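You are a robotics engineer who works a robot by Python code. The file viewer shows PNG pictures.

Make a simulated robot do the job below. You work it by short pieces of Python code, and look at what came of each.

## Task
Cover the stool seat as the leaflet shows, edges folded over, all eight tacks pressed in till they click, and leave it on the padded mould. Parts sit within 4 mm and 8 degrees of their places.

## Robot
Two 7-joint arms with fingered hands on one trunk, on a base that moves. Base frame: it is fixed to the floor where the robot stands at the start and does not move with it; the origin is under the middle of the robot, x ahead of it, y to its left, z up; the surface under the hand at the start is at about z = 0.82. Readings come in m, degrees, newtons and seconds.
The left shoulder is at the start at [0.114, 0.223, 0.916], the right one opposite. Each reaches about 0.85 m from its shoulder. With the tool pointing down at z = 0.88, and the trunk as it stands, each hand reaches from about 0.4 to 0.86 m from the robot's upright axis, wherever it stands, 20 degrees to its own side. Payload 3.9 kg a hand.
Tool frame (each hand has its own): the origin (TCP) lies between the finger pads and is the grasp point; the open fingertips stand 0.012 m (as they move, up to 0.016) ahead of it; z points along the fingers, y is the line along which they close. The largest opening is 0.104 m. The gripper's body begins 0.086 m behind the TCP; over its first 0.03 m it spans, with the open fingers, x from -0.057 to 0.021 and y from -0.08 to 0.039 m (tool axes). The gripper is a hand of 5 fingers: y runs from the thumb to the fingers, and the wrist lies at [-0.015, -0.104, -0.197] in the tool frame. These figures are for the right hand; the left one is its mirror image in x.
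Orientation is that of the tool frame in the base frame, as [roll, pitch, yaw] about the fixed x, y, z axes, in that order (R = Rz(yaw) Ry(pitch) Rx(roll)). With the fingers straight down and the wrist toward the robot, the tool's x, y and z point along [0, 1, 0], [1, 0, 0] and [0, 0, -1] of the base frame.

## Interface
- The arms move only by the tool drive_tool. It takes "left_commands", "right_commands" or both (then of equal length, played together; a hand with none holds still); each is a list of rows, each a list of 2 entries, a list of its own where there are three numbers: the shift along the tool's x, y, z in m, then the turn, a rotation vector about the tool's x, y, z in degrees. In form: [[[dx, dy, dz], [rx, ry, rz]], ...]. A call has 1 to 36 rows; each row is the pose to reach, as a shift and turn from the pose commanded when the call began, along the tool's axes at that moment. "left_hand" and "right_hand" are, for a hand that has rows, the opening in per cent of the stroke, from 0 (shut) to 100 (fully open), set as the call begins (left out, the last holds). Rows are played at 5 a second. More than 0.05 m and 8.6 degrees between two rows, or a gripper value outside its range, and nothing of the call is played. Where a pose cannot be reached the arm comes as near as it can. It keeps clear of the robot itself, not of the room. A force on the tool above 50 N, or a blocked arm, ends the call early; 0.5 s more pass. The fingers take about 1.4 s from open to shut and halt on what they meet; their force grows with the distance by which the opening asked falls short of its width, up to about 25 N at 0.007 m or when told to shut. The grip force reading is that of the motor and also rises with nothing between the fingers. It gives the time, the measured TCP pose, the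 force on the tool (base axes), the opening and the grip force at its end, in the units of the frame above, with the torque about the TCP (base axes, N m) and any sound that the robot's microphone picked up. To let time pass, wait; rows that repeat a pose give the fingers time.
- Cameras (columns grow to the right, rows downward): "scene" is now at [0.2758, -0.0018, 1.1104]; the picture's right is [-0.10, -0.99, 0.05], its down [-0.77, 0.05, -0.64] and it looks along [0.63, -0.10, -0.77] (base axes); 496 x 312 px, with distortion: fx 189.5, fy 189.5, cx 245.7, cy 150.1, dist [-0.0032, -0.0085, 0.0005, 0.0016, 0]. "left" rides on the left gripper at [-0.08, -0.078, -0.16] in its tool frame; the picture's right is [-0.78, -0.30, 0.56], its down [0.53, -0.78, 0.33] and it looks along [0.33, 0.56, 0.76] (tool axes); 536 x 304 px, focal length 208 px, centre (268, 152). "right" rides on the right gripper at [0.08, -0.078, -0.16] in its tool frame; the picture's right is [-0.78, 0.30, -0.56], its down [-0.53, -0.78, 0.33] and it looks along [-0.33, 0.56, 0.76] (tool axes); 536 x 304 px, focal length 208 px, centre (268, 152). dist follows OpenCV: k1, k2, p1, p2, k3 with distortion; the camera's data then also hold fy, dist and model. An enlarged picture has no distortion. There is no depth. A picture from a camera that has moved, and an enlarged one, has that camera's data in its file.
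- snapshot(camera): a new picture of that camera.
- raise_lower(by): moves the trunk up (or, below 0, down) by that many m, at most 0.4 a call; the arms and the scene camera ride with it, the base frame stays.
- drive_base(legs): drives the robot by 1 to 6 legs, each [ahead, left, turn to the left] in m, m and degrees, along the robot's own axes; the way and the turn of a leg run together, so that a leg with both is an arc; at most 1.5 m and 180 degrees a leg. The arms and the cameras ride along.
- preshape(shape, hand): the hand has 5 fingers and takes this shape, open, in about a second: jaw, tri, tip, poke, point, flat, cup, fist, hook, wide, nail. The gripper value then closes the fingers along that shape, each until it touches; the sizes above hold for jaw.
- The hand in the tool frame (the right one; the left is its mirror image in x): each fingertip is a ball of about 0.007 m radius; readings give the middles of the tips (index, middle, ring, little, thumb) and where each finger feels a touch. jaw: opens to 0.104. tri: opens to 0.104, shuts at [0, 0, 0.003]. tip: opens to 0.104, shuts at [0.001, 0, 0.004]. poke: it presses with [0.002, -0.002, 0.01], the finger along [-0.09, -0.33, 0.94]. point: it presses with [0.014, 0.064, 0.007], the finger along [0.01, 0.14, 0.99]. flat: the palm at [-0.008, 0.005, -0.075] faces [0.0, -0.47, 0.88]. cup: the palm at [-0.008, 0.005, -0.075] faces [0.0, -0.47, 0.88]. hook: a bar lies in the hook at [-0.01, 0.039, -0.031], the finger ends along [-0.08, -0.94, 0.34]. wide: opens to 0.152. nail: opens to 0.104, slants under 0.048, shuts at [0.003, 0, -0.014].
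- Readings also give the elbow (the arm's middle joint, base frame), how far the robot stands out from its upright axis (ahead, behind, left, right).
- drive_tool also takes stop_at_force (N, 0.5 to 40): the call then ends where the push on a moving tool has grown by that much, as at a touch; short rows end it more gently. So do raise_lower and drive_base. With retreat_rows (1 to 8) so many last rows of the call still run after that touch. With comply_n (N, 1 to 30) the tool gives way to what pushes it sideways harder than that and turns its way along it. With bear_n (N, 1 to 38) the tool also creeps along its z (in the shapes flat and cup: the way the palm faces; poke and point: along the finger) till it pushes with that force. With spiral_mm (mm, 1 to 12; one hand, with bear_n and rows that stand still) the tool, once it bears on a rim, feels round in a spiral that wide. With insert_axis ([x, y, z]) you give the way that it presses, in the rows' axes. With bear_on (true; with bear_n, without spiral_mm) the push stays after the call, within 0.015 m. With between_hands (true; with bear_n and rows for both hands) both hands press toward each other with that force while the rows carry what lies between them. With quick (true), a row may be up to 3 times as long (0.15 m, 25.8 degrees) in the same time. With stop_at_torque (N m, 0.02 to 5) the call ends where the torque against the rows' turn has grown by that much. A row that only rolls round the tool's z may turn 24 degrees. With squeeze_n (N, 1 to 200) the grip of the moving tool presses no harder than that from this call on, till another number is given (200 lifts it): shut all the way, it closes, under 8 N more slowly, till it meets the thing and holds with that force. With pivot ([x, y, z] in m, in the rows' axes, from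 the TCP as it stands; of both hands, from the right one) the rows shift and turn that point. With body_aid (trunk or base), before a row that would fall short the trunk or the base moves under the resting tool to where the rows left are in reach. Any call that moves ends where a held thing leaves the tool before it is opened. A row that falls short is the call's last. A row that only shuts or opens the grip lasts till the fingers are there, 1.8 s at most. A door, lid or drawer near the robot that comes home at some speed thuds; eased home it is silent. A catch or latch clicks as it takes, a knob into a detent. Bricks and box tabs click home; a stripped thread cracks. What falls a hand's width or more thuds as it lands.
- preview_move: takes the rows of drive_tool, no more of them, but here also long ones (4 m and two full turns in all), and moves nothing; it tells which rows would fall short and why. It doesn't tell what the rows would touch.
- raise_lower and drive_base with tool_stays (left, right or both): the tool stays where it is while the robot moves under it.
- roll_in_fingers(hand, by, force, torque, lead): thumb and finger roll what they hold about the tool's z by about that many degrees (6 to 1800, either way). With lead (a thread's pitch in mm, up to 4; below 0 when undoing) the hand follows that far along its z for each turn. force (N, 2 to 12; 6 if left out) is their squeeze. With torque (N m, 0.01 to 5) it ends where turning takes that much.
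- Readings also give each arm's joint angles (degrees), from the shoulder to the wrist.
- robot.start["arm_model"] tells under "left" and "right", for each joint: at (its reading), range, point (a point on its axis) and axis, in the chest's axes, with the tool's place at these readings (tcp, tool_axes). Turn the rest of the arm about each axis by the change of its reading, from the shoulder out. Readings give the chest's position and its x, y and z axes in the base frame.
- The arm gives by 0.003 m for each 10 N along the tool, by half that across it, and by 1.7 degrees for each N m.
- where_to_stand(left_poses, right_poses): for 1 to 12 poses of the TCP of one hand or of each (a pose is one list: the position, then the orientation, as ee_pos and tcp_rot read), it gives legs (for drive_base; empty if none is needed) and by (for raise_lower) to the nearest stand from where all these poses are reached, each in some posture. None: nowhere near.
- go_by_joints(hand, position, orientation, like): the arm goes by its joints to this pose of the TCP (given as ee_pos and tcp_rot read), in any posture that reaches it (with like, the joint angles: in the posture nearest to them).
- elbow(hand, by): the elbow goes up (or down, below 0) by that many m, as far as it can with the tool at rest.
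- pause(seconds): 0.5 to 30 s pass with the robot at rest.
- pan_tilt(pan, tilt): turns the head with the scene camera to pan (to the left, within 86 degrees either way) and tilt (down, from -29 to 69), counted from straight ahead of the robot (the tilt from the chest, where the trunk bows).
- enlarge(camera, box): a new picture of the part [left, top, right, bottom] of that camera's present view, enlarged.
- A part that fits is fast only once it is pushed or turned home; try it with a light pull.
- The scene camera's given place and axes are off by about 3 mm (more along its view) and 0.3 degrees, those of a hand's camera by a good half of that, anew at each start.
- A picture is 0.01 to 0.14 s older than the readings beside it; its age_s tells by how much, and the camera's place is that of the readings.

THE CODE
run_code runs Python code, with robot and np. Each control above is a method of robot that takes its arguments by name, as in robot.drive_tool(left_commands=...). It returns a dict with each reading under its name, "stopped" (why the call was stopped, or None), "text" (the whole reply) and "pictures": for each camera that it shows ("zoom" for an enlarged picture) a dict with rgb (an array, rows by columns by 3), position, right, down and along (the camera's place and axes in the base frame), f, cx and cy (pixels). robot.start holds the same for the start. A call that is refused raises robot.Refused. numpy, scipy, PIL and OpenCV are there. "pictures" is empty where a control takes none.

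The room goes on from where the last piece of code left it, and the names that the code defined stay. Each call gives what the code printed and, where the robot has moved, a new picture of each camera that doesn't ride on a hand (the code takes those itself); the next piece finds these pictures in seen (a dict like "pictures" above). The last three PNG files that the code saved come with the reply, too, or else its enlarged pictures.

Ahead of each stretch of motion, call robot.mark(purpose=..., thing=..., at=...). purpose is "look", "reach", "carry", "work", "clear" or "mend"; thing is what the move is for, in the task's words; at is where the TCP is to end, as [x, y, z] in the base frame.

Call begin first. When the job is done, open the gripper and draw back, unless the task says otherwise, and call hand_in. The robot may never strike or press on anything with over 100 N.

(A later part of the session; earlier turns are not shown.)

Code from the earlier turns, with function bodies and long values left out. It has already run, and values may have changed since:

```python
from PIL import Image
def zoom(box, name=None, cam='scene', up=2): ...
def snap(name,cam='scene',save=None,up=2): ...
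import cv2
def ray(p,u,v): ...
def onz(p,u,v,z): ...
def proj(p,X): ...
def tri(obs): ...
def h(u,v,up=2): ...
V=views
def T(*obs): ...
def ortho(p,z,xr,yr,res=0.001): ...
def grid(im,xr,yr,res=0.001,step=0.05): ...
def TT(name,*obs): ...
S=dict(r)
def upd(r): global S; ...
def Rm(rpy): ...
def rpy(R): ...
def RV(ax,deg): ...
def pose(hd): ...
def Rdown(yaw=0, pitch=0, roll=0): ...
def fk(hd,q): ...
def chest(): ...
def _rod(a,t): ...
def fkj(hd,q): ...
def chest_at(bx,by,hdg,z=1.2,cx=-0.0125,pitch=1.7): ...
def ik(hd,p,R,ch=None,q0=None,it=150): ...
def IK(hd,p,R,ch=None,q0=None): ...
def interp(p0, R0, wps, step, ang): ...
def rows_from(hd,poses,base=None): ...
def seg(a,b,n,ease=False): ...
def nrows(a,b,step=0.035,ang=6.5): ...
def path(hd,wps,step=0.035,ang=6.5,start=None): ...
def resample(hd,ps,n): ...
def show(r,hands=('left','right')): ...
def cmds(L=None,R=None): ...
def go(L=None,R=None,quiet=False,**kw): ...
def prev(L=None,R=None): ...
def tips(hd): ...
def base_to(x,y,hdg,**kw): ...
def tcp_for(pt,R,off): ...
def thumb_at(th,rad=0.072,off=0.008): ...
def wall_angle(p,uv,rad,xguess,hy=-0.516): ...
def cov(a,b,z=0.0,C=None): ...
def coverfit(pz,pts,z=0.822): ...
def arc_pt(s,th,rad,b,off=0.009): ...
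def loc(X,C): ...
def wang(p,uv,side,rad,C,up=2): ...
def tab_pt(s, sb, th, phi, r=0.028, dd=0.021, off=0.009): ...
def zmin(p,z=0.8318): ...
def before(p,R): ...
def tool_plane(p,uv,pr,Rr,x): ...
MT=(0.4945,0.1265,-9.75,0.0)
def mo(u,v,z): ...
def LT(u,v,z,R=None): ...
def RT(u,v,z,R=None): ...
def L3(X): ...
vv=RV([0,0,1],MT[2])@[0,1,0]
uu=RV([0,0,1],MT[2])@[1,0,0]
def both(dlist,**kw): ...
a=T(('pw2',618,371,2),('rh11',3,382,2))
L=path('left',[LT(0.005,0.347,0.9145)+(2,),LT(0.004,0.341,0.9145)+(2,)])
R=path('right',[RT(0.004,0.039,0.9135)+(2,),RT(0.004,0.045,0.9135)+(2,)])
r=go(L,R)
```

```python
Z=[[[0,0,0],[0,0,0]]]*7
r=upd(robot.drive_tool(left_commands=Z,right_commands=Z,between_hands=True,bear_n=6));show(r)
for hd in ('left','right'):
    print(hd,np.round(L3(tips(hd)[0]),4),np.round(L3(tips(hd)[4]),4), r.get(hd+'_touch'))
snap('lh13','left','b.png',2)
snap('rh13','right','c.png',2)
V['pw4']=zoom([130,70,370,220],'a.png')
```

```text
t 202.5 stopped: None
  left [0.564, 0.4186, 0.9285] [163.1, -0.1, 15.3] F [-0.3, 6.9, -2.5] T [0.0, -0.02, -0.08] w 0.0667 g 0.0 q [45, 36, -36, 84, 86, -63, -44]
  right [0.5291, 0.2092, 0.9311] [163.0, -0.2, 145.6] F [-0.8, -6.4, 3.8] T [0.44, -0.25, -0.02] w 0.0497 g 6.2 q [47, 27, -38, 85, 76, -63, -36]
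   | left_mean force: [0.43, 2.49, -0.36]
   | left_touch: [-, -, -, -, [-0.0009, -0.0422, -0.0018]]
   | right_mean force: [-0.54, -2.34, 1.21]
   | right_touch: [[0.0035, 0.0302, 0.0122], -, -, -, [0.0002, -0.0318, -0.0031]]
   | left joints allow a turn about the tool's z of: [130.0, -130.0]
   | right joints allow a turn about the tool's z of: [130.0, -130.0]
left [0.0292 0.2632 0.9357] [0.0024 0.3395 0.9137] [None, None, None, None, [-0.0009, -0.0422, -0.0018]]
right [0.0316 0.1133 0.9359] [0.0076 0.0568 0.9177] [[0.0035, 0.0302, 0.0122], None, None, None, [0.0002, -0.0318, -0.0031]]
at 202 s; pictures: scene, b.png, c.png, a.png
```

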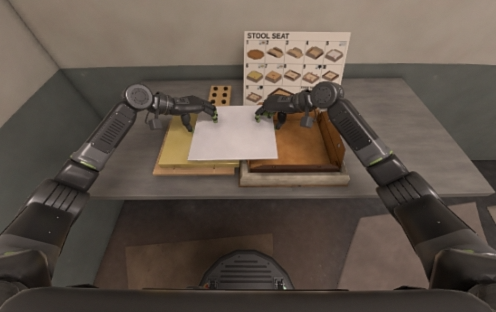

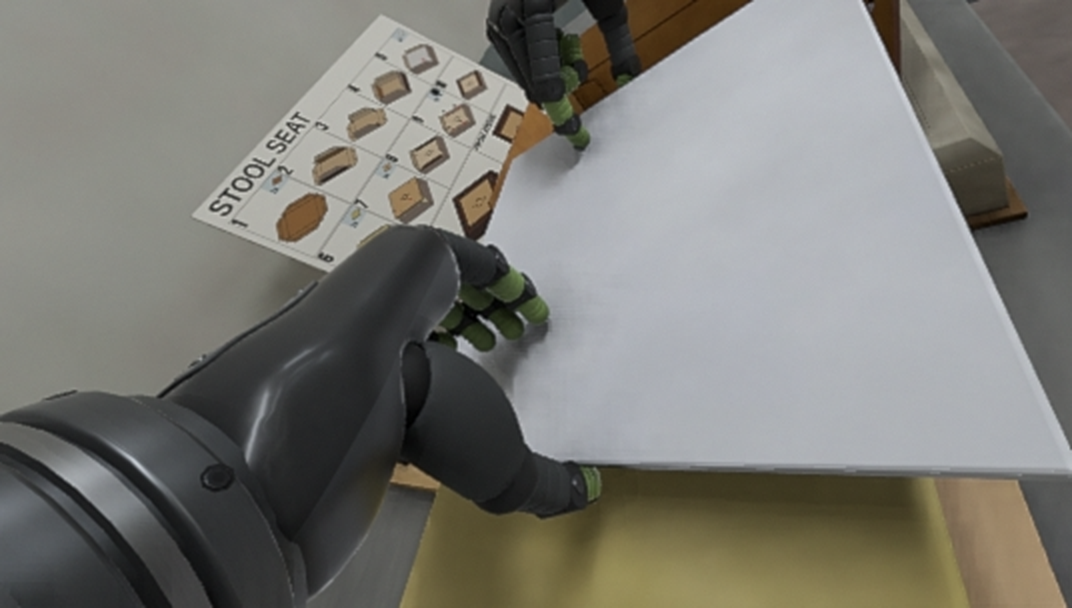

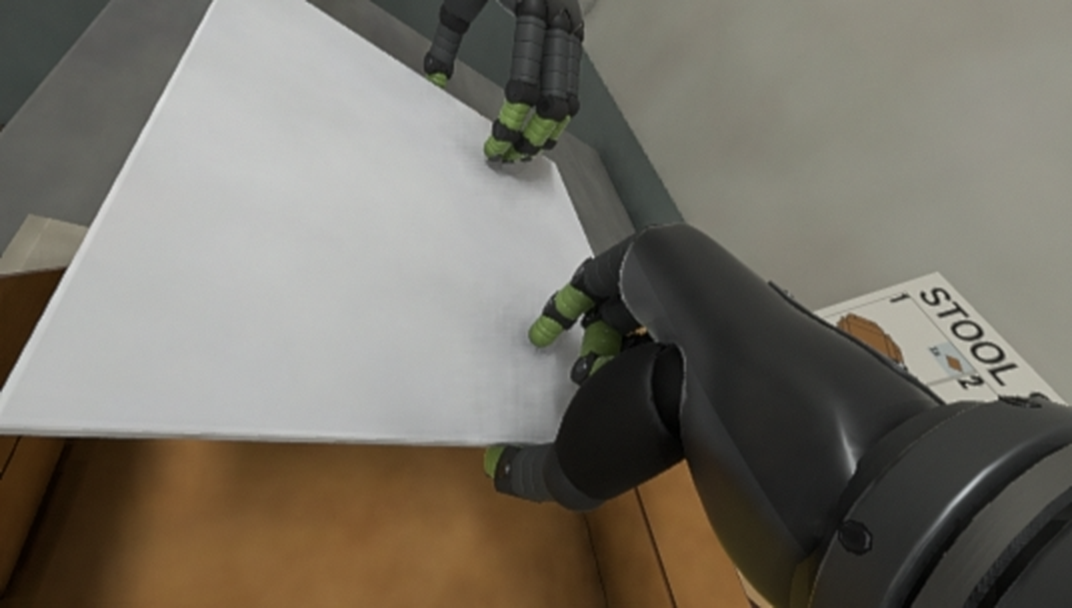

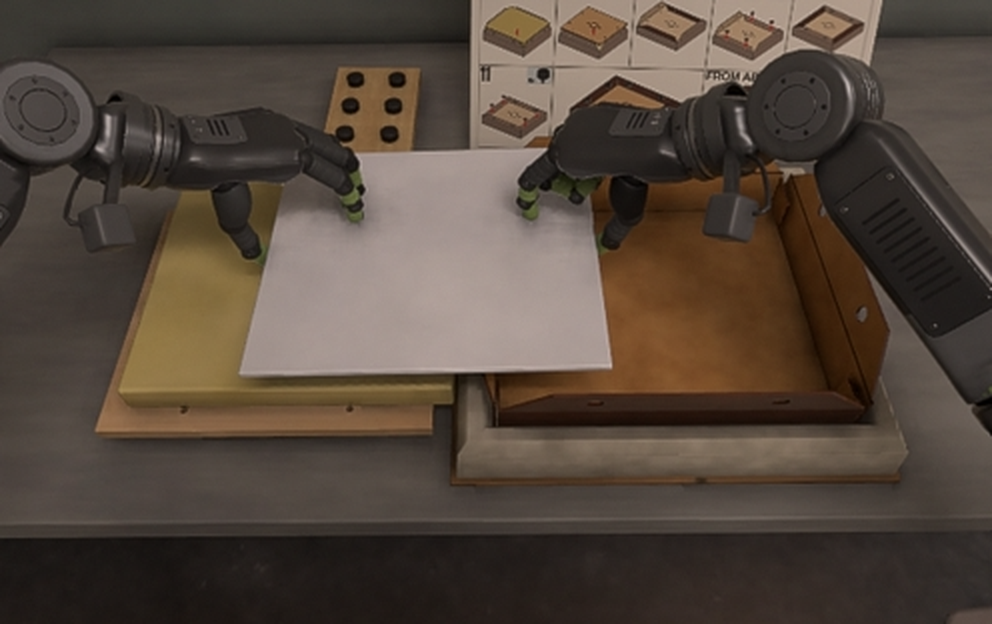

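```python
robot.mark(purpose='carry',thing='wadding',at=[float(x) for x in RT(0.006,-0.142,0.89)[0]])
L,R=both([((0,0,0.003),1),((0,0,0.022),3),((0,0,0.026),1)])
r=go(L,R,between_hands=True,bear_n=6)
for hd in ('left','right'):
    print(hd,np.round(L3(tips(hd)[0]),4),np.round(L3(tips(hd)[4]),4), r.get(hd+'_touch'))
snap('lh14','left','b.png',2)
snap('rh14','right','c.png',2)
V['pw5']=zoom([130,70,370,220],'a.png')
L,R=both([((0,-0.197,0),20),((0,-0.197,-0.05),5)]);prev(L,R)
```

```text
t 204.0 stopped: None
  left [0.5642, 0.4187, 0.9552] [163.1, -0.1, 15.2] F [0.4, 4.7, 0.6] T [0.06, 0.0, -0.11] w 0.0617 g 0.1 q [47, 36, -35, 86, 86, -65, -41]
  right [0.5297, 0.2098, 0.9515] [163.9, -0.1, 145.8] F [-1.2, -5.7, -0.8] T [-0.03, 0.04, 0.11] w 0.0598 g 2.1 q [49, 27, -38, 86, 76, -66, -33]
   | left_touch: [-, -, -, -, [-0.0014, -0.0346, -0.0031]]
   | right_touch: [-, -, -, -, [-0.0013, -0.038, -0.005]]
   | left joints allow a turn about the tool's z of: [140.0, -120.0]
   | right joints allow a turn about the tool's z of: [120.0, -140.0]
left [0.0293 0.2633 0.9624] [0.0038 0.3331 0.9415] [None, None, None, None, [-0.0014, -0.0346, -0.0031]]
right [0.0338 0.1174 0.9571] [0.0067 0.0513 0.9373] [None, None, None, None, [-0.0013, -0.038, -0.005]]
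every row is in reach
left fingertips at the last pose, as now bent (base frame): [[0.535, 0.184, 0.914], [0.551, 0.188, 0.914], [0.567, 0.193, 0.918], [0.582, 0.198, 0.93], [0.521, 0.256, 0.892]]
right fingertips at the last pose, as now bent (base frame): [[0.513, 0.044, 0.908], [0.492, -0.004, 0.957], [0.503, -0.016, 0.963], [0.51, -0.024, 0.967], [0.475, -0.017, 0.888]]
at 204 s; pictures: scene, b.png, c.png, a.png
```

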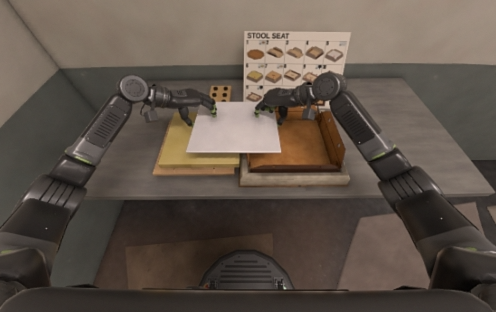

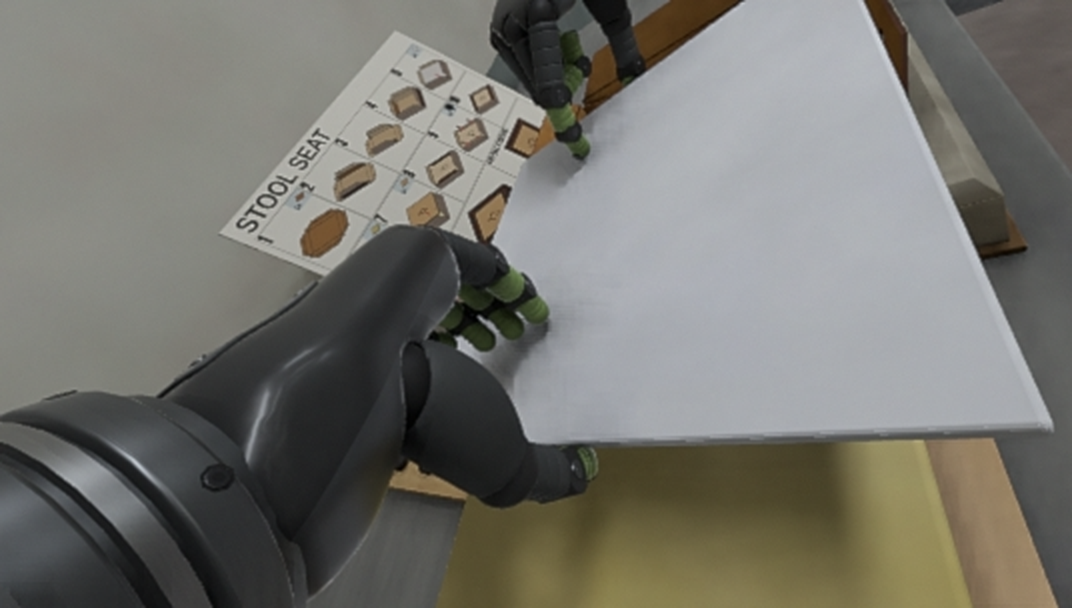

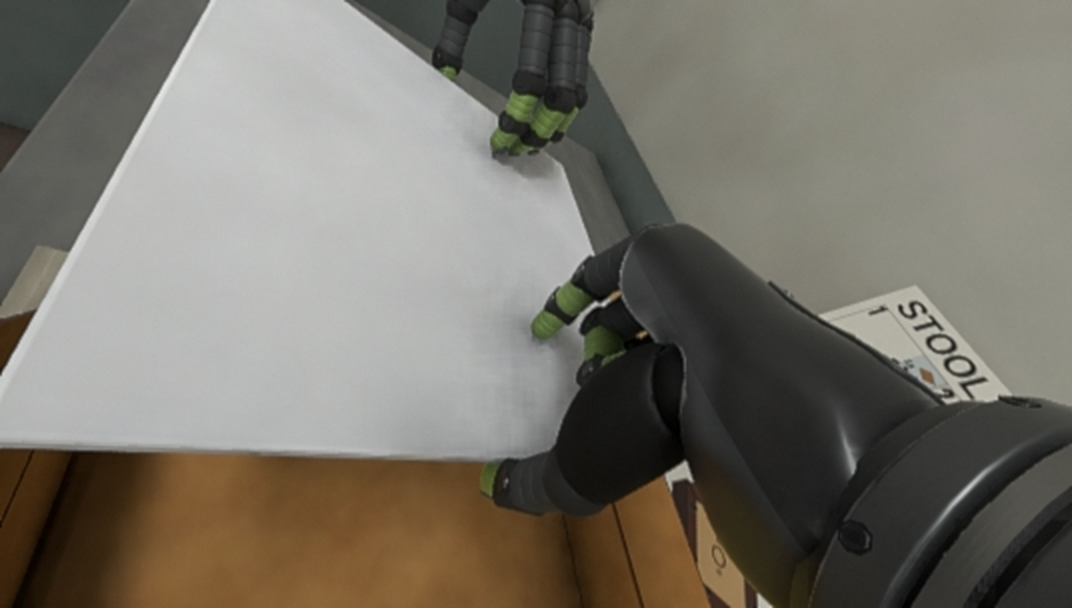

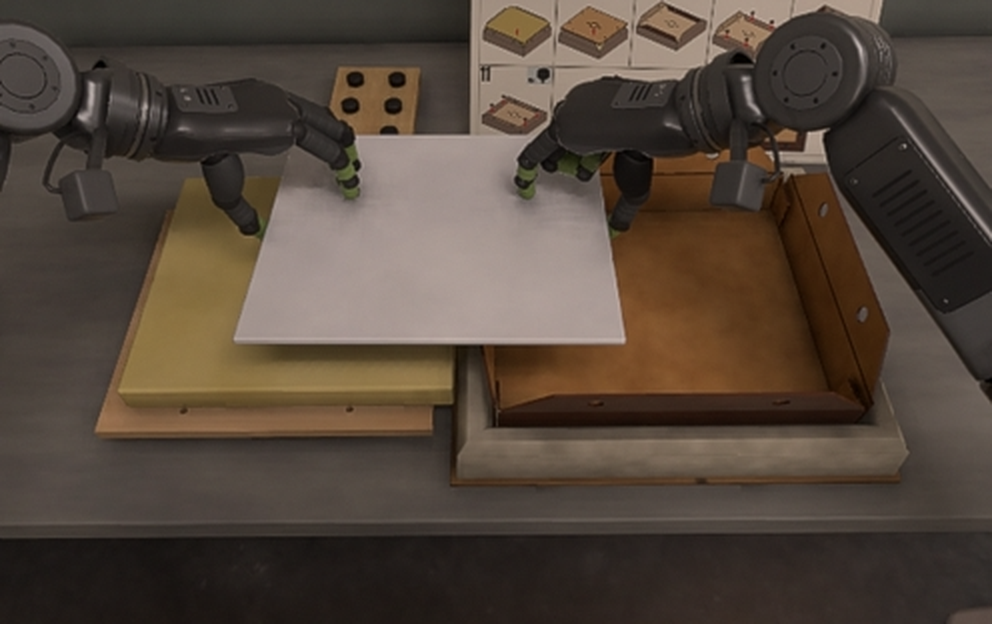

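```python
for z in (0.945,0.95,0.955):
    print(z,[np.round(L3(onz(V['pw5'],*h(*q),z)),4) for q in ((234,339),(625,339),(294,136))], np.round(L3(onz(V['lh14'],*h(1052,427),z)),4),np.round(L3(onz(V['rh14'],*h(562,166),z)),4))
def both_ease(d,n):
    pl,Rl=pose('left');pr,Rr=pose('right');L=[];R=[]
    d=d[0]*uu+d[1]*vv+np.array([0,0,d[2]])
    # trapezoid
    w=np.minimum(np.minimum(np.arange(1,n+1),np.arange(n,0,-1)),4).astype(float);s=np.cumsum(w)/w.sum()
    for t in s:
        L.append((pl+d*t,Rl));R.append((pr+d*t,Rr))
    return L,R
L,R=both_ease((0,-0.192,0),22)
r=go(L,R,between_hands=True,bear_n=6)
for hd in ('left','right'):
    print(hd,np.round(L3(tips(hd)[0]),4),np.round(L3(tips(hd)[4]),4), r.get(hd+'_touch'))
snap('lh15','left','b.png',2)
snap('rh15','right','c.png',2)
V['pw6']=zoom([190,80,400,212],'a.png')
```

```text
0.945 [array([-0.1034,  0.3385,  0.945 ]), array([-0.1069,  0.0482,  0.945 ]), array([0.1304, 0.3264, 0.945 ])] [-0.1279  0.3199  0.945 ] [0.1235 0.3213 0.945 ]
0.95 [array([-0.1072,  0.3365,  0.95  ]), array([-0.1106,  0.0494,  0.95  ]), array([0.1241, 0.3245, 0.95  ])] [-0.1271  0.3218  0.95  ] [0.1154 0.3103 0.95  ]
0.955 [array([-0.1109,  0.3345,  0.955 ]), array([-0.1143,  0.0505,  0.955 ]), array([0.1178, 0.3226, 0.955 ])] [-0.1262  0.3237  0.955 ] [0.1074 0.2993 0.955 ]
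t 205.0 stopped: stopped in row 3 (right hand): the held thing left the tool; the commanded pose is now the measured one
  left [0.5645, 0.419, 0.9561] [163.1, -0.1, 15.2] F [1.3, 7.2, -1.2] T [0.01, -0.01, -0.11] w 0.0647 g 0.0 q [47, 36, -35, 86, 86, -65, -41]
  right [0.5289, 0.2053, 0.9554] [163.9, 0.0, 145.8] F [-0.4, -7.6, 1.2] T [0.13, -0.08, 0.04] w 0.0466 g 11.9 q [49, 27, -38, 86, 76, -66, -33]
   | left_touch: [-, -, -, -, [-0.001, -0.0374, -0.0037]]
   | right_touch: [[0.0044, 0.0251, 0.0102], -, -, -, [-0.0023, -0.0314, -0.0062]]
   | left joints allow a turn about the tool's z of: [140.0, -120.0]
   | right joints allow a turn about the tool's z of: [120.0, -140.0]
   | stopped in row 3 (right hand): the held thing left the tool; the commanded pose is now the measured one
left [0.0296 0.2637 0.9633] [0.0031 0.3356 0.941 ] [None, None, None, None, [-0.001, -0.0374, -0.0037]]
right [0.0299 0.105  0.9592] [0.0105 0.0537 0.9433] [[0.0044, 0.0251, 0.0102], None, None, None, [-0.0023, -0.0314, -0.0062]]
at 205 s; pictures: scene, b.png, c.png, a.png
```

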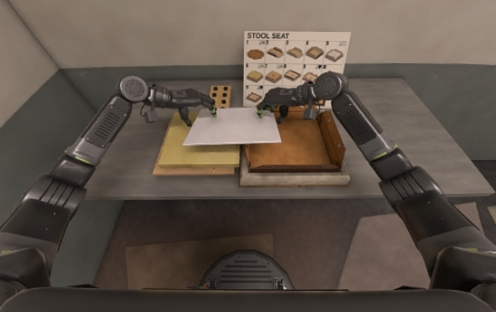

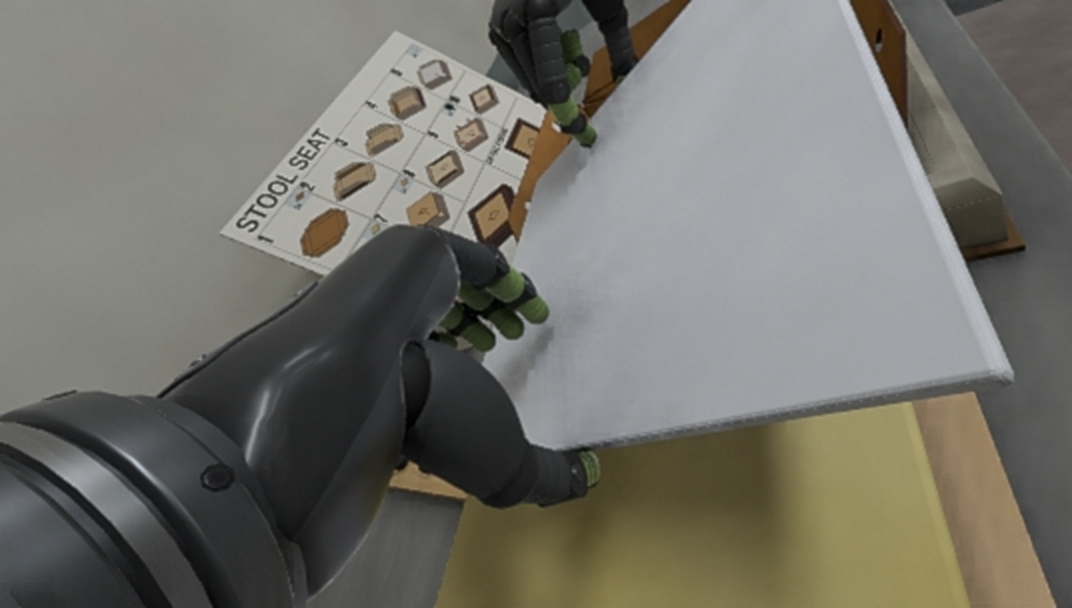

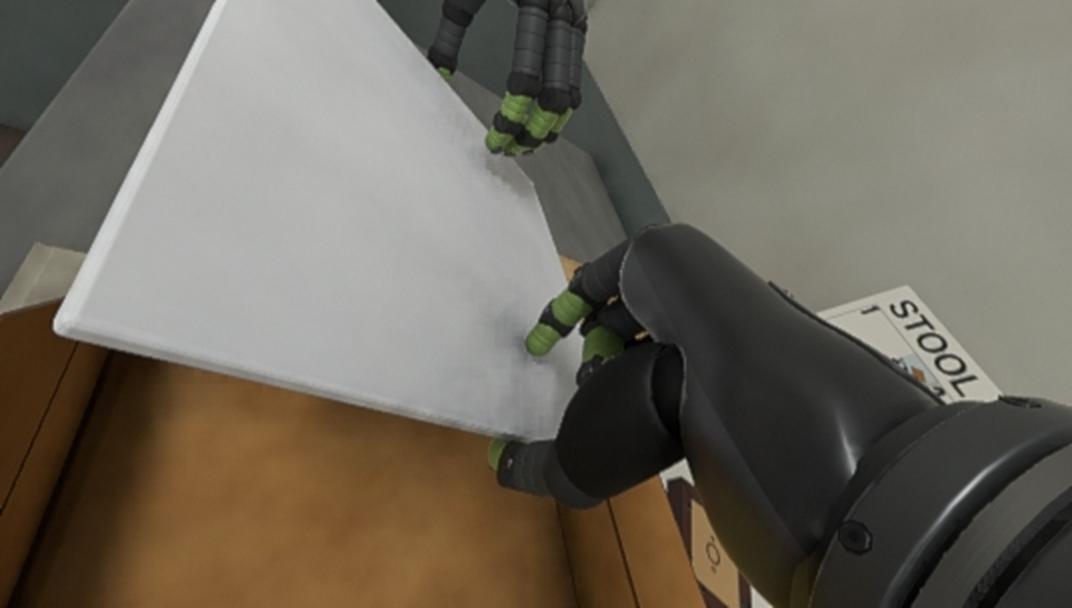

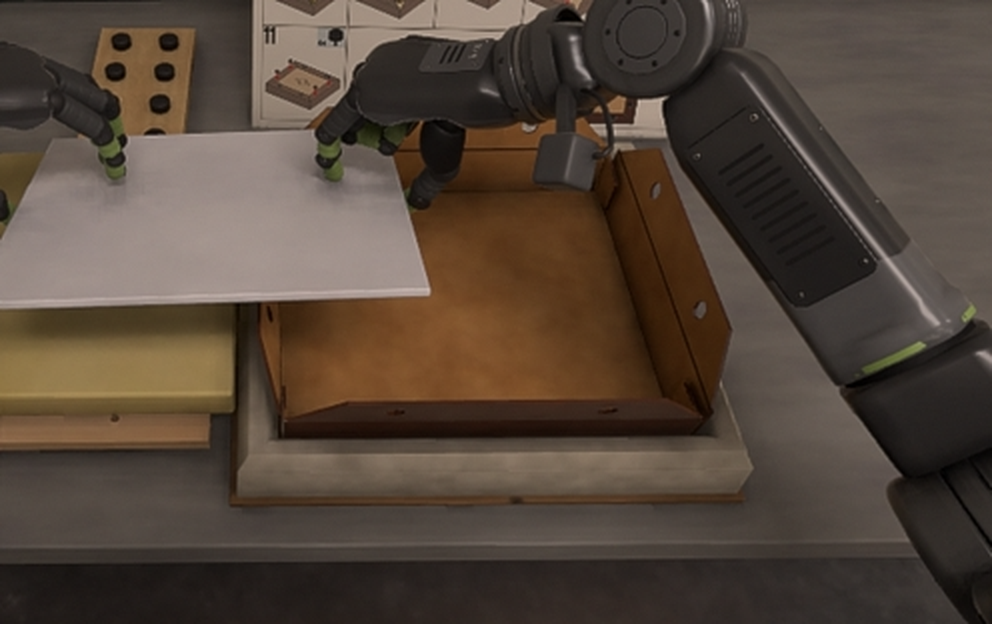

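```python
print(S['right_fingertips'],S['left_fingertips'])
V['pw7']=zoom([130,70,370,220],'a.png')
for nm,obs in (('NL',[('lh15',1008,372,2)]),):
    pass
print(r['text'])
```

```text
[[0.0004, 0.0236, 0.0029], [-0.0084, -0.0035, -0.0553], [-0.0251, -0.0067, -0.0632], [-0.0358, -0.0064, -0.0676], [-0.0032, -0.0334, 0.003]] [[-0.0062, 0.0378, 0.004], [0.0109, 0.0381, 0.0033], [0.0268, 0.0391, -0.0004], [0.0434, 0.0409, -0.0121], [0.0001, -0.0418, 0.0031]]
clock: 205.0
left_ee_pos: [0.5645, 0.419, 0.9561]
left_tcp_rot: [163.1, -0.1, 15.2]
left_force: [1.3, 7.2, -1.2]
left_torque: [0.01, -0.01, -0.11]
left_width: 0.0647
left_grip_force: 0.0
left_shape: jaw
left_fingertips: [[-0.0062, 0.0378, 0.004], [0.0109, 0.0381, 0.0033], [0.0268, 0.0391, -0.0004], [0.0434, 0.0409, -0.0121], [0.0001, -0.0418, 0.0031]]
left_touch: [-, -, -, -, [-0.001, -0.0374, -0.0037]]
left_joint angles: [46.9, 36.5, -35.2, 85.9, 86.4, -64.9, -40.9]
left_elbow: [0.2986, 0.7401, 1.0259]
right_ee_pos: [0.5289, 0.2053, 0.9554]
right_tcp_rot: [163.9, 0.0, 145.8]
right_force: [-0.4, -7.6, 1.2]
right_torque: [0.13, -0.08, 0.04]
right_width: 0.0466
right_grip_force: 11.9
right_shape: tip
right_fingertips: [[0.0004, 0.0236, 0.0029], [-0.0084, -0.0035, -0.0553], [-0.0251, -0.0067, -0.0632], [-0.0358, -0.0064, -0.0676], [-0.0032, -0.0334, 0.003]]
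right_touch: [[0.0044, 0.0251, 0.0102], -, -, -, [-0.0023, -0.0314, -0.0062]]
right_joint angles: [49.4, 27.2, -37.9, 86.0, 76.2, -65.9, -33.2]
right_elbow: [0.1935, -0.0193, 1.0153]
left joints allow a turn about the tool's z of: [140.0, -120.0]
right joints allow a turn about the tool's z of: [120.0, -140.0]
trunk travel left (down, up): [-0.318, 0.074]
robot x, y, heading: [0.0105, 0.3778, -9.9]
stands out: [0.602, 0.359, 0.478, 0.451]
chest position: [-0.019, 0.3733, 1.2047]
chest axes: [[0.9848, -0.173, -0.017], [0.1732, 0.9848, 0.0097], [0.0151, -0.0125, 0.9998]]
head pan, tilt: [0.0, 52.0]
stopped in row 3 (right hand): the held thing left the tool; the commanded pose is now the measured one
at 205 s; pictures: a.png
```

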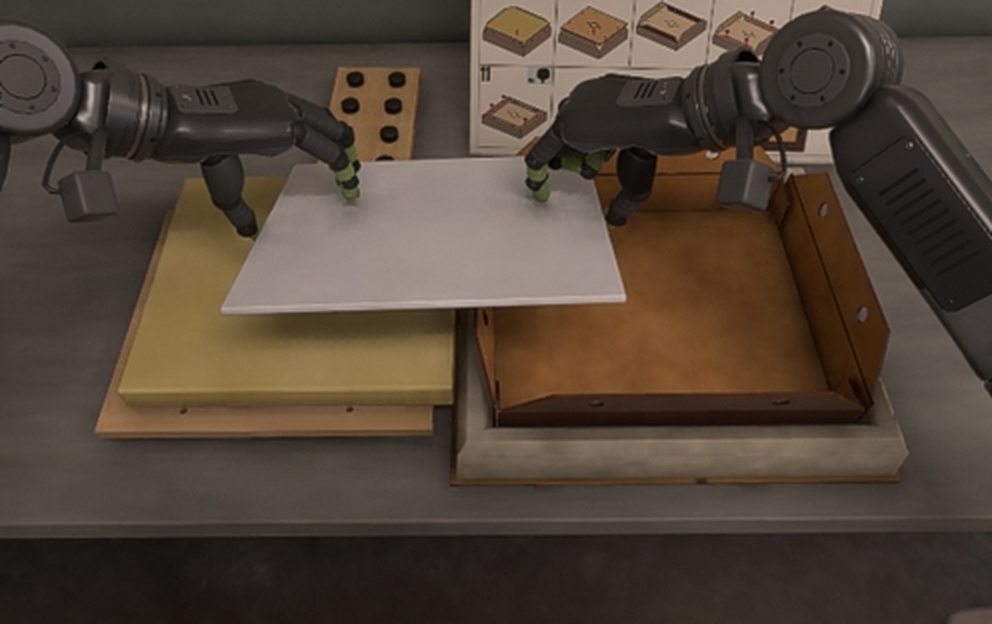

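```python
print([k for k in V])
ks=[k for k in V if k.startswith('lh') or k.startswith('rh')]
ims=[]
for k in ks:
    p=V[k]['rgb']
    if p.shape[1]==536:
        c=p[100:304,170:370].copy()
        cv2.putText(c,k,(2,14),cv2.FONT_HERSHEY_SIMPLEX,0.5,(255,0,0),1);ims.append(c)
n=6
while len(ims)%n: ims.append(np.zeros_like(ims[0]))
M=np.vstack([np.hstack(ims[i:i+n]) for i in range(0,len(ims),n)])
Image.fromarray(M).save('a.png');print(M.shape)
```

```text
['start', 'front0', 'left0', 'lh0', 'rh0', 'zl1', 'zl2', 'zl3', 'right0', 'zr1', 'zr2', 'zr3', 'right1', 'lh1', 'rh1', 'zr4', 'top1', 'tc', 'tm', 'ts', 'rh2', 'rh3', 'lh3', 'zn1', 'zn2', 'rh4', 'lh4', 'pz', 'rh5', 'rh6', 'lh6', 'lh7', 'rh7', 'lh8', 'rh8', 'pa', 'pb', 'l1', 'l2', 'lh9', 'rh9', 'ps', 'ps2', 'lh10', 'rh10', 'lz', 'rz', 'pw', 's0', 'lh', 'rh', 'lh11', 'rh11', 'pw2', 'lh12', 'rh12', 'pw3', 'lh13', 'rh13', 'pw4', 'lh14', 'rh14', 'pw5', 'lh15', 'rh15', 'pw6', 'pw7']
(1224, 1200, 3)
at 205 s; pictures: a.png
```

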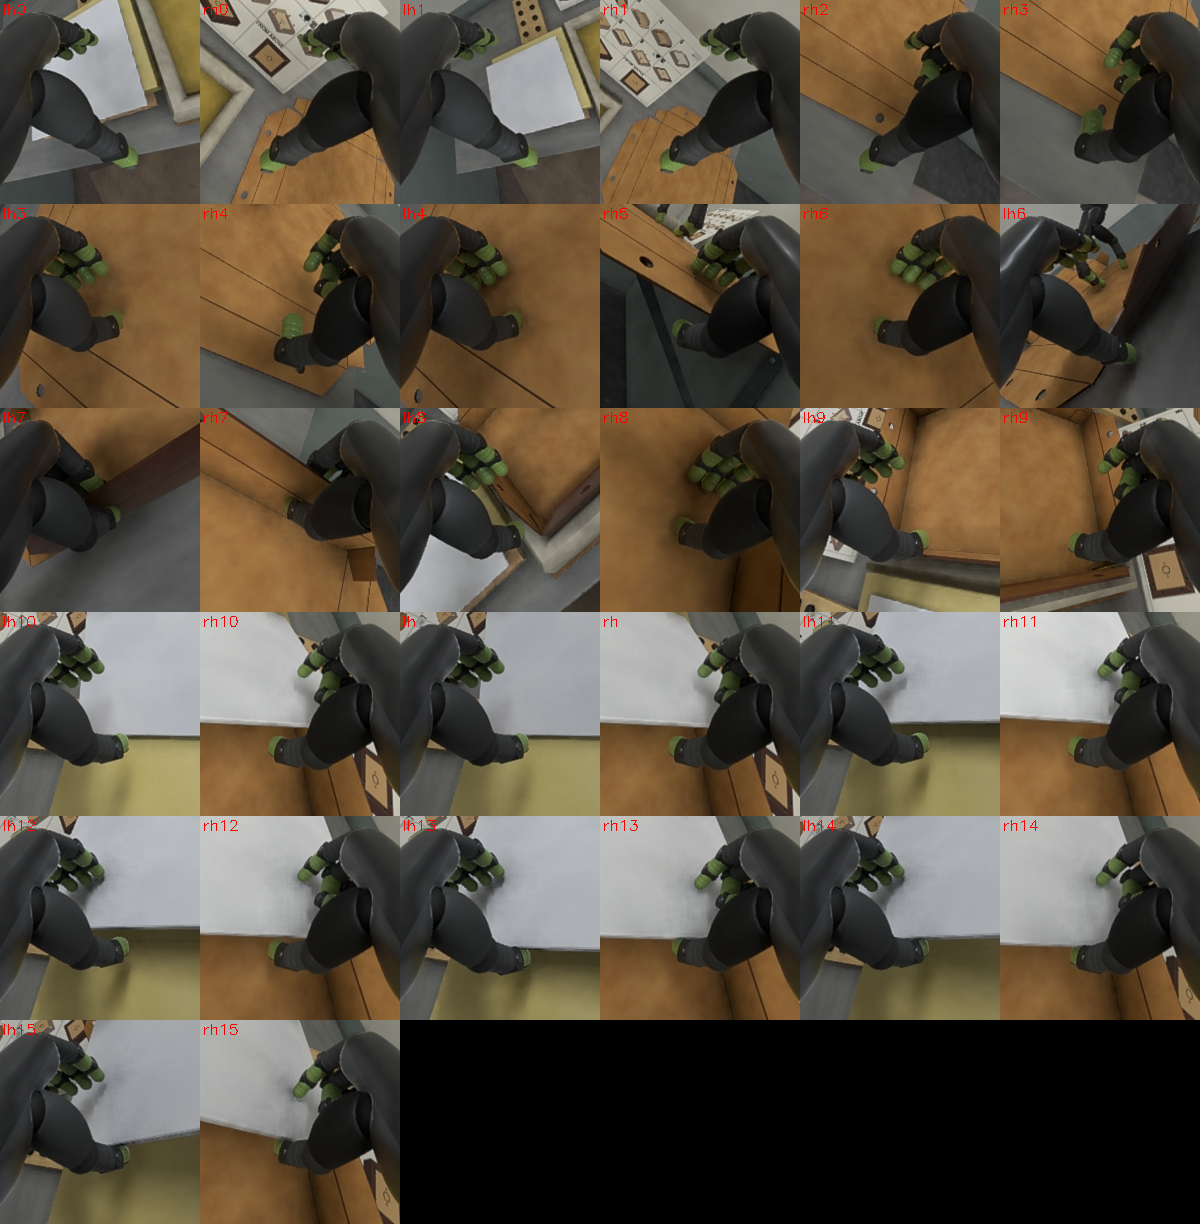

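```python
cp=np.array([-0.08,-0.078,-0.16]);cr=np.array([-0.78,-0.30,0.56]);cd=np.array([0.53,-0.78,0.33]);ca=np.array([0.33,0.56,0.76])
camL={'position':cp,'right':cr/np.linalg.norm(cr),'down':cd/np.linalg.norm(cd),'along':ca/np.linalg.norm(ca),'f':208,'cx':268,'cy':152}
ims=[]
for k,y0 in (('lh0',-0.06),('lh10',-0.039)):
    s=8;x0,y00=240,200
    c=cv2.resize(V[k]['rgb'][y00:y00+90,x0:x0+80],None,fx=s,fy=s,interpolation=cv2.INTER_CUBIC)
    for ang,col in ((-20,(255,0,0)),(0,(255,255,0)),(20,(0,255,255)),(40,(0,0,255))):
        a=np.radians(ang)
        for d in (0,0.01,0.02,0.03):
            X=np.array([0,y0-d*np.sin(a),0.0025-d*np.cos(a)]);q=proj(camL,X)[0]
            cv2.circle(c,(int((q[0]-x0+0.5)*s),int((q[1]-y00+0.5)*s)),4,col,-1)
    ims.append(c)
Image.fromarray(np.hstack(ims)).save('a.png')
```

```text
at 205 s; pictures: a.png
```

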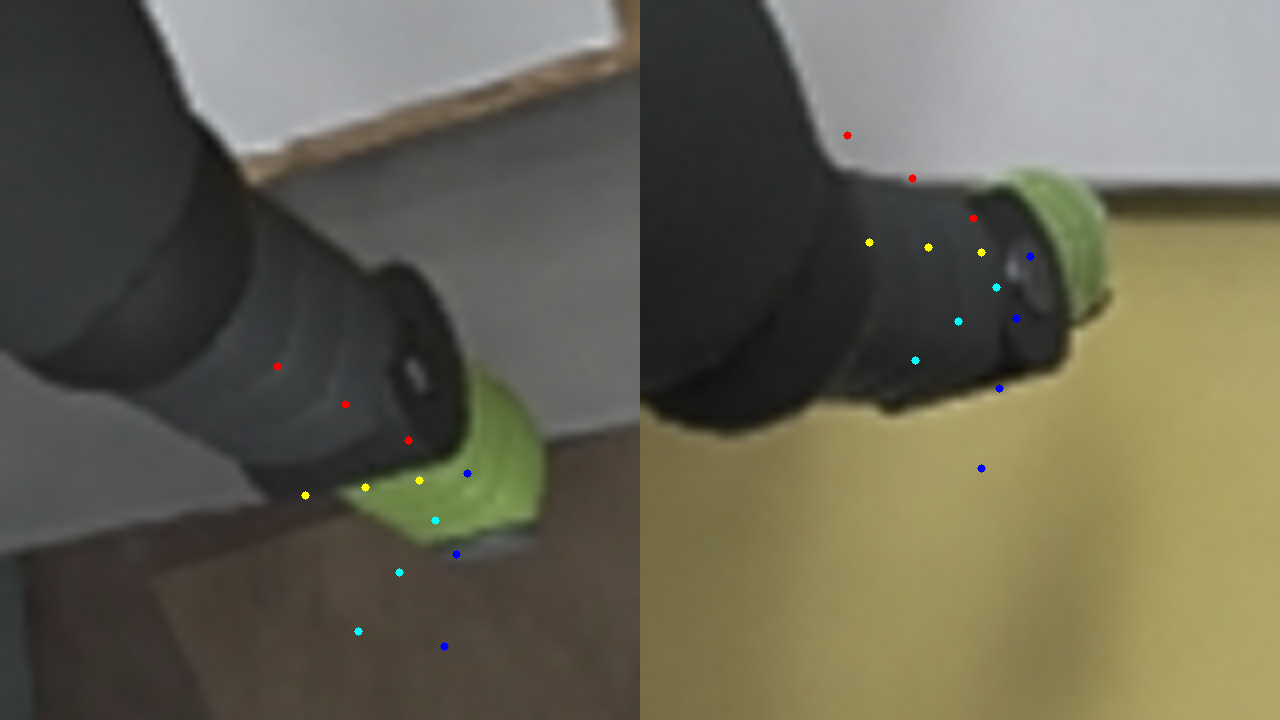

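```python
for hd in ('left','right'):
    p,R_=pose(hd);print(hd,[np.round(L3(p+R_@np.array(t)),4) for t in r[hd+'_touch'] if t is not None])
robot.mark(purpose='mend',thing='wadding',at=[float(x) for x in pose('right')[0]-[0,0,0.03]])
pl,Rl=pose('left');pr,Rr=pose('right')
L=path('left',[(pl-[0,0,0.027],Rl,7)]);R=path('right',[(pr-[0,0,0.029],Rr,7)])
r=go(L,R,between_hands=True,bear_n=5)
for hd in ('left','right'):
    p,R_=pose(hd);print(hd,np.round(L3(tips(hd)[0]),4),np.round(L3(tips(hd)[4]),4),[np.round(L3(p+R_@np.array(t)),4) for t in (r.get(hd+'_touch') or []) if t is not None])
snap('lh16','left','b.png',2)
snap('rh16','right','c.png',2)
V['pw8']=zoom([130,70,370,220],'a.png')
```

```text
left [array([0.003 , 0.3331, 0.9488])]
right [array([0.0277, 0.1098, 0.9526]), array([0.0095, 0.0535, 0.9526])]
t 207.0 stopped: None
  left [0.5641, 0.4199, 0.9285] [162.9, 0.1, 15.3] F [0.2, 5.6, -1.0] T [0.0, -0.03, -0.04] w 0.0632 g 0.1 q [44, 36, -35, 84, 86, -63, -44]
  right [0.5288, 0.2053, 0.9282] [162.9, 0.0, 145.9] F [-1.2, -4.7, 4.2] T [0.44, -0.27, 0.13] w 0.0533 g 0.4 q [46, 27, -38, 84, 77, -63, -37]
   | left_touch: [-, -, -, -, [-0.0028, -0.0358, -0.0035]]
   | right_touch: [[0.0024, 0.0332, 0.0119], -, -, -, [-0.0002, -0.0337, -0.0027]]
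   | left joints allow a turn about the tool's z of: [130.0, -130.0]
   | right joints allow a turn about the tool's z of: [130.0, -130.0]
left [0.0291 0.2645 0.9358] [0.0026 0.334  0.9142] [array([0.0014, 0.3317, 0.9213])]
right [0.0332 0.1125 0.9339] [0.0077 0.0507 0.9142] [array([0.0328, 0.1166, 0.9266]), array([0.007 , 0.0533, 0.9209])]
at 207 s; pictures: scene, b.png, c.png, a.png
```

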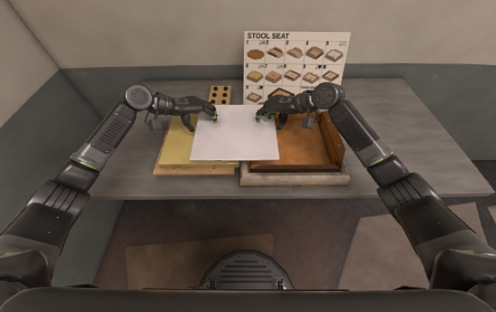

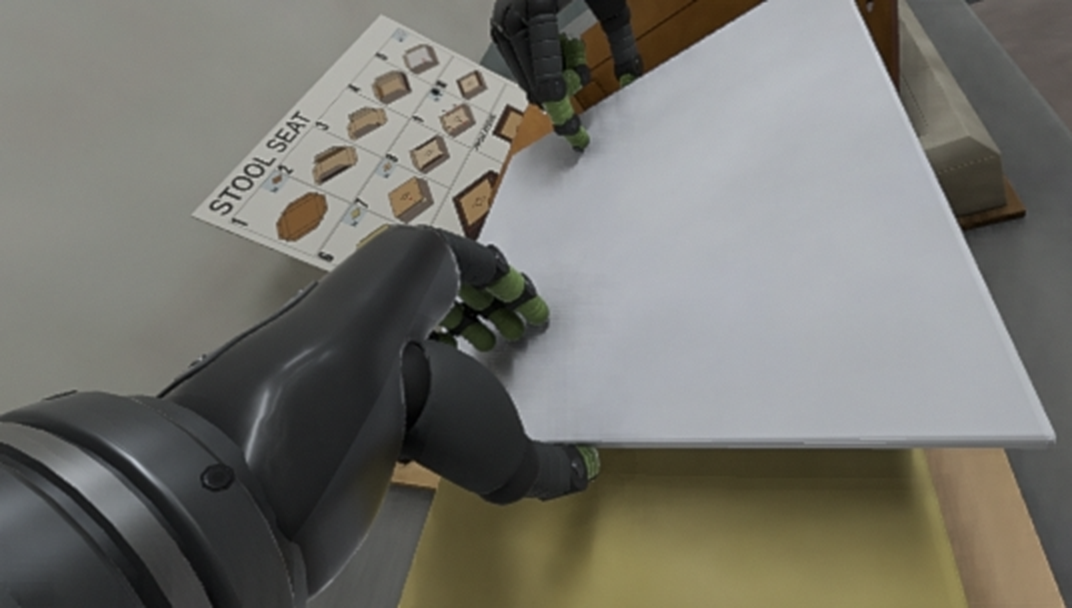

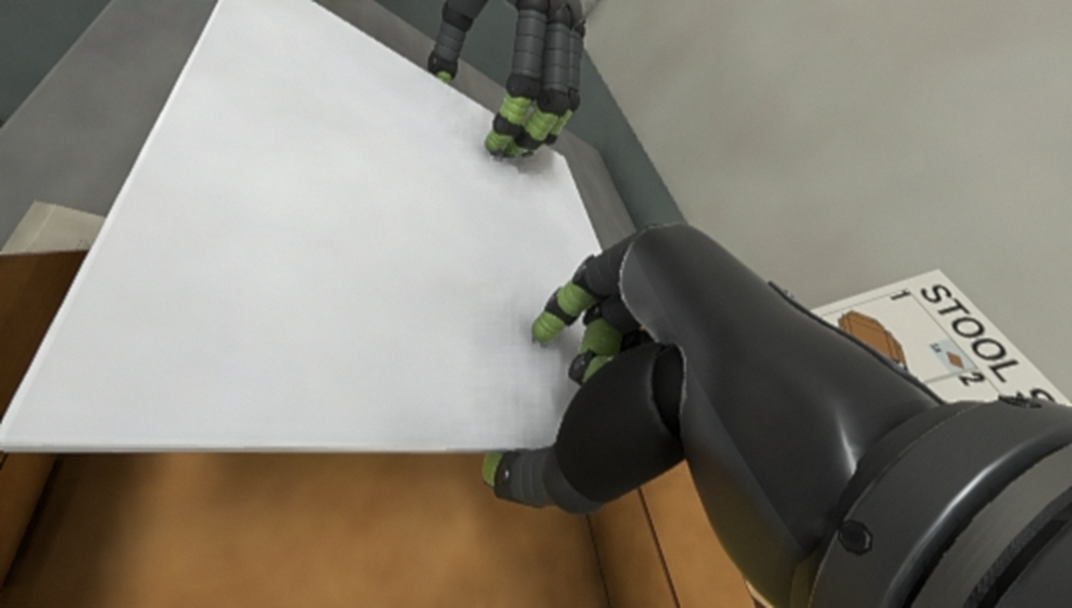

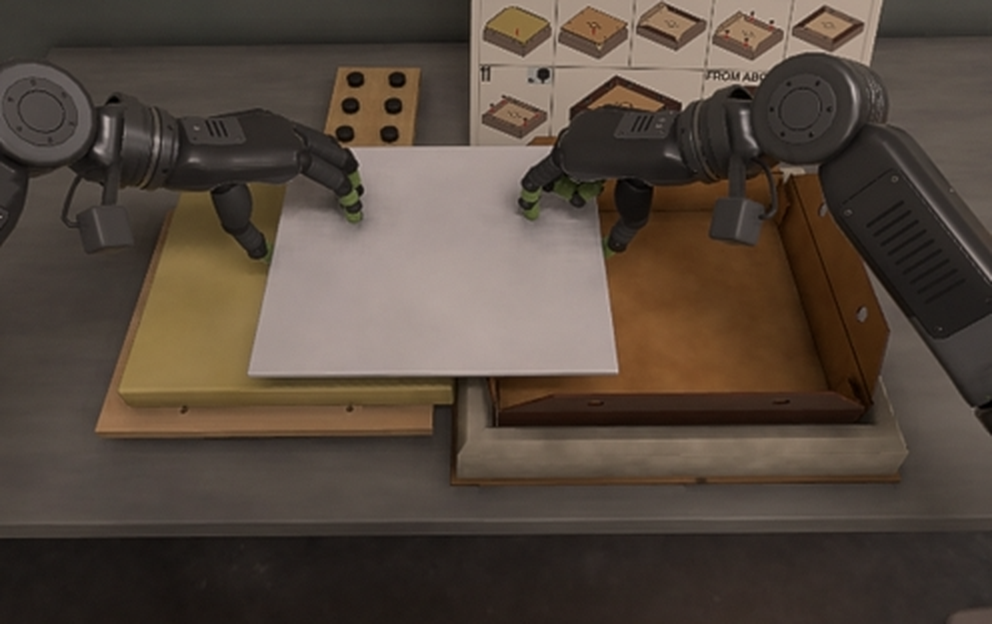

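```python
RL2=Rdown(MT[2]-65,24);RR2=Rdown(MT[2]+65,24)
T85=np.array([0,-0.0521,0.0023])
def LT2(u,v,z,R=None): R=RL2 if R is None else R; return (tcp_for(mo(u,v,z),R,T85),R)
def RT2(u,v,z,R=None): R=RR2 if R is None else R; return (tcp_for(mo(u,v,z),R,T85),R)
prev(path('left',[LT2(0.002,0.3385,0.915)+(3,),LT2(0.002,0.3385,0.94)+(1,),LT2(0.004,0.144,0.94)+(5,),LT2(0.004,0.144,0.888)+(2,)]),
     path('right',[RT2(0.002,0.048,0.915)+(3,),RT2(0.002,0.048,0.94)+(1,),RT2(0.004,-0.144,0.94)+(5,),RT2(0.004,-0.144,0.888)+(2,)]))
L=path('left',[LT2(0.002,0.342,0.9145)+(3,),LT2(0.002,0.339,0.9145)+(2,)])
r=go(L,None,left_hand=85)
def rep(r):
    for hd in ('left','right'):
        p,R_=pose(hd);print(hd,'idx',np.round(L3(tips(hd)[0]),4),'th',np.round(L3(tips(hd)[4]),4),'touch',[np.round(L3(p+R_@np.array(t)),4) for t in (r.get(hd+'_touch') or []) if t is not None],'F',np.round(RV([0,0,1],-MT[2])@np.array(r[hd+'_force']),1),'w',r[hd+'_width'],r[hd+'_grip_force'])
rep(r);print(S['left_fingertips'][4])
snap('lh17','left','b.png',2)
snap('rh17','right','c.png',2)
V['pw9']=zoom([130,70,370,220],'a.png')
```

```text
every row is in reach
left fingertips at the last pose, as now bent (base frame): [[0.538, 0.183, 0.923], [0.555, 0.188, 0.923], [0.57, 0.193, 0.927], [0.585, 0.2, 0.939], [0.525, 0.253, 0.893]]
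right fingertips at the last pose, as now bent (base frame): [[0.517, 0.048, 0.919], [0.494, -0.001, 0.954], [0.504, -0.015, 0.96], [0.511, -0.024, 0.965], [0.482, -0.006, 0.893]]
t 208.5 stopped: None
  left [0.5668, 0.4131, 0.9383] [156.0, 0.0, 15.1] F [0.4, 2.4, -0.6] T [-0.02, -0.02, -0.02] w 0.0876 g 0.0 q [41, 35, -31, 84, 91, -60, -49]
   | left_touch: [-, -, -, -, [-0.0016, -0.0476, 0.0017]]
   | right_touch: [[0.003, 0.0362, 0.0124], -, -, -, [0.0012, -0.0312, -0.003]]
   | left joints allow a turn about the tool's z of: [130.0, -130.0]
left idx [0.0372 0.2483 0.9553] th [0.0029 0.3388 0.9139] touch [array([0.0033, 0.3329, 0.9174])] F [-0.   2.4 -0.6] w 0.0876 0.0
right idx [0.0325 0.1164 0.9302] th [0.0075 0.054  0.9111] touch [array([0.0328, 0.1218, 0.9236]), array([0.0058, 0.0583, 0.9187])] F [-0.5 -1.9  3.7] w 0.0536 0.8
[0.0006, -0.0541, 0.0026]
at 209 s; pictures: scene, b.png, c.png, a.png
```

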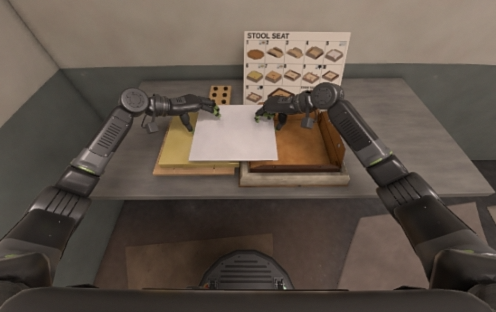

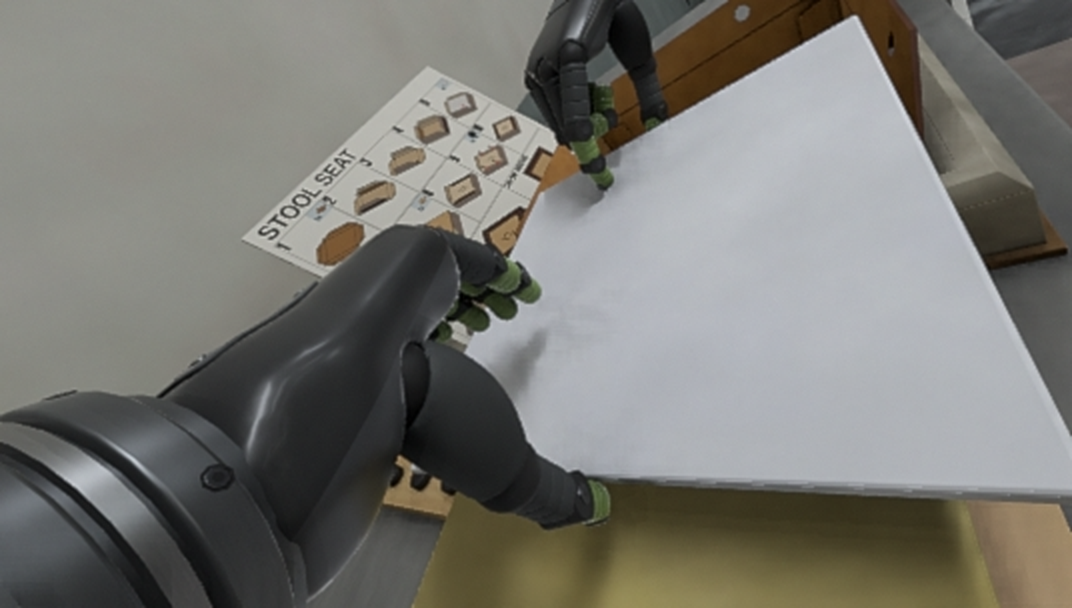

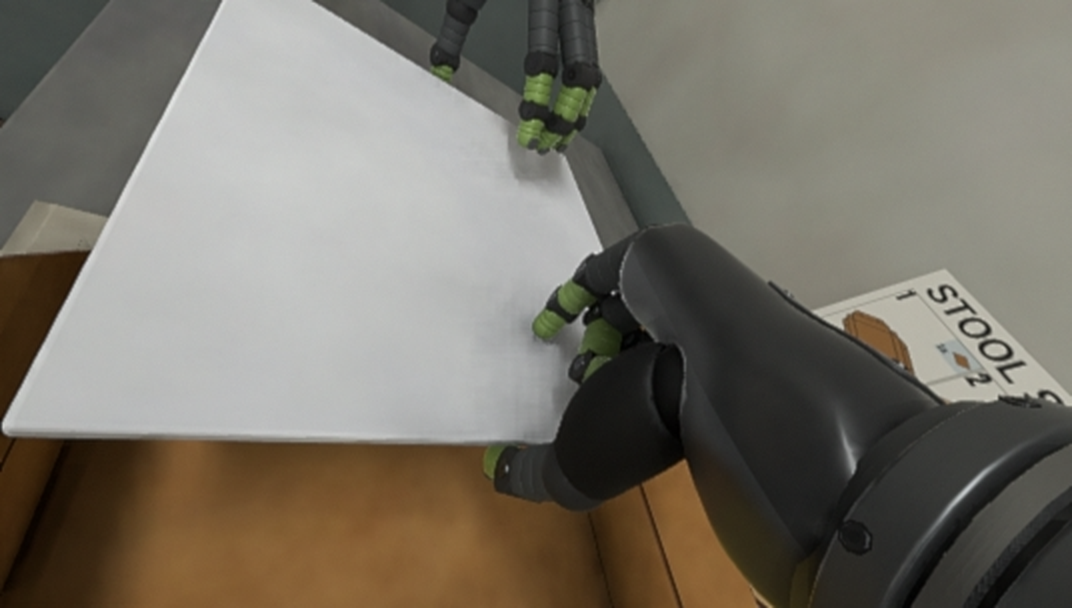

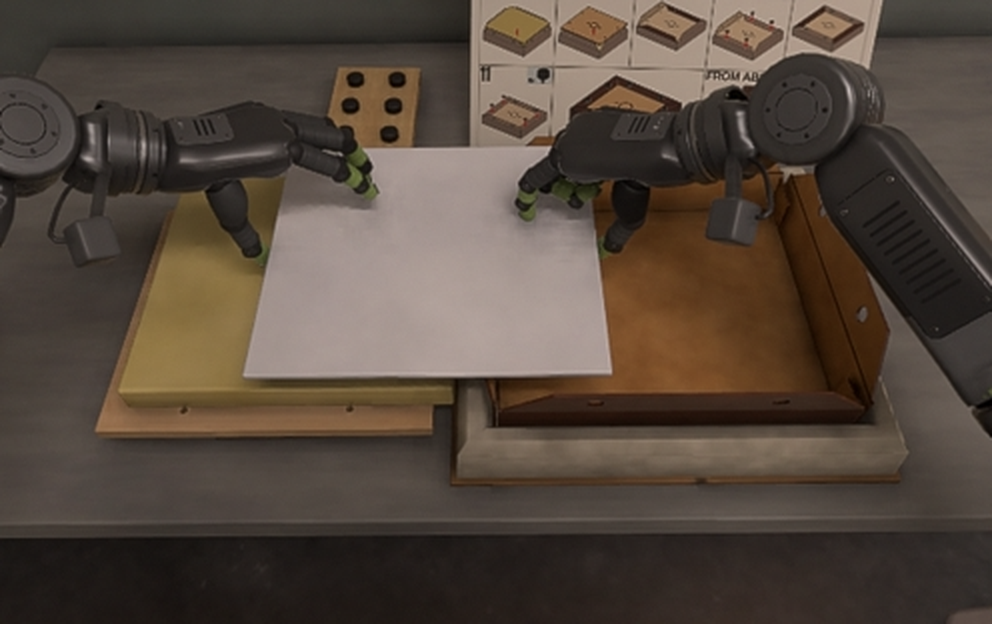

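```python
pl,Rl=pose('left');pr,Rr=pose('right')
L=path('left',[(pl,Rl,3)]);R=path('right',[(pr+[0,0,0.006],Rr,2),(pr+[0,0,0.006],Rr,1)])
r=go(L,R,between_hands=True,bear_n=3,quiet=True);rep(r);print(r['stopped'],S['right_fingertips'][0],S['right_fingertips'][4])
```

```text
left idx [0.0372 0.2488 0.9551] th [0.0032 0.3383 0.9146] touch [array([0.0034, 0.3324, 0.9171])] F [-0.3  3.1 -1.3] w 0.0902 0.0
right idx [0.0321 0.1125 0.9357] th [0.0069 0.0515 0.917 ] touch [array([0.0325, 0.1173, 0.9284]), array([0.0055, 0.0541, 0.9251])] F [ 0.7 -3.5  1.8] w 0.0529 0.6
None [0.0003, 0.0321, 0.0039] [-0.0021, -0.0365, 0.0033]
at 210 s; pictures: scene
```

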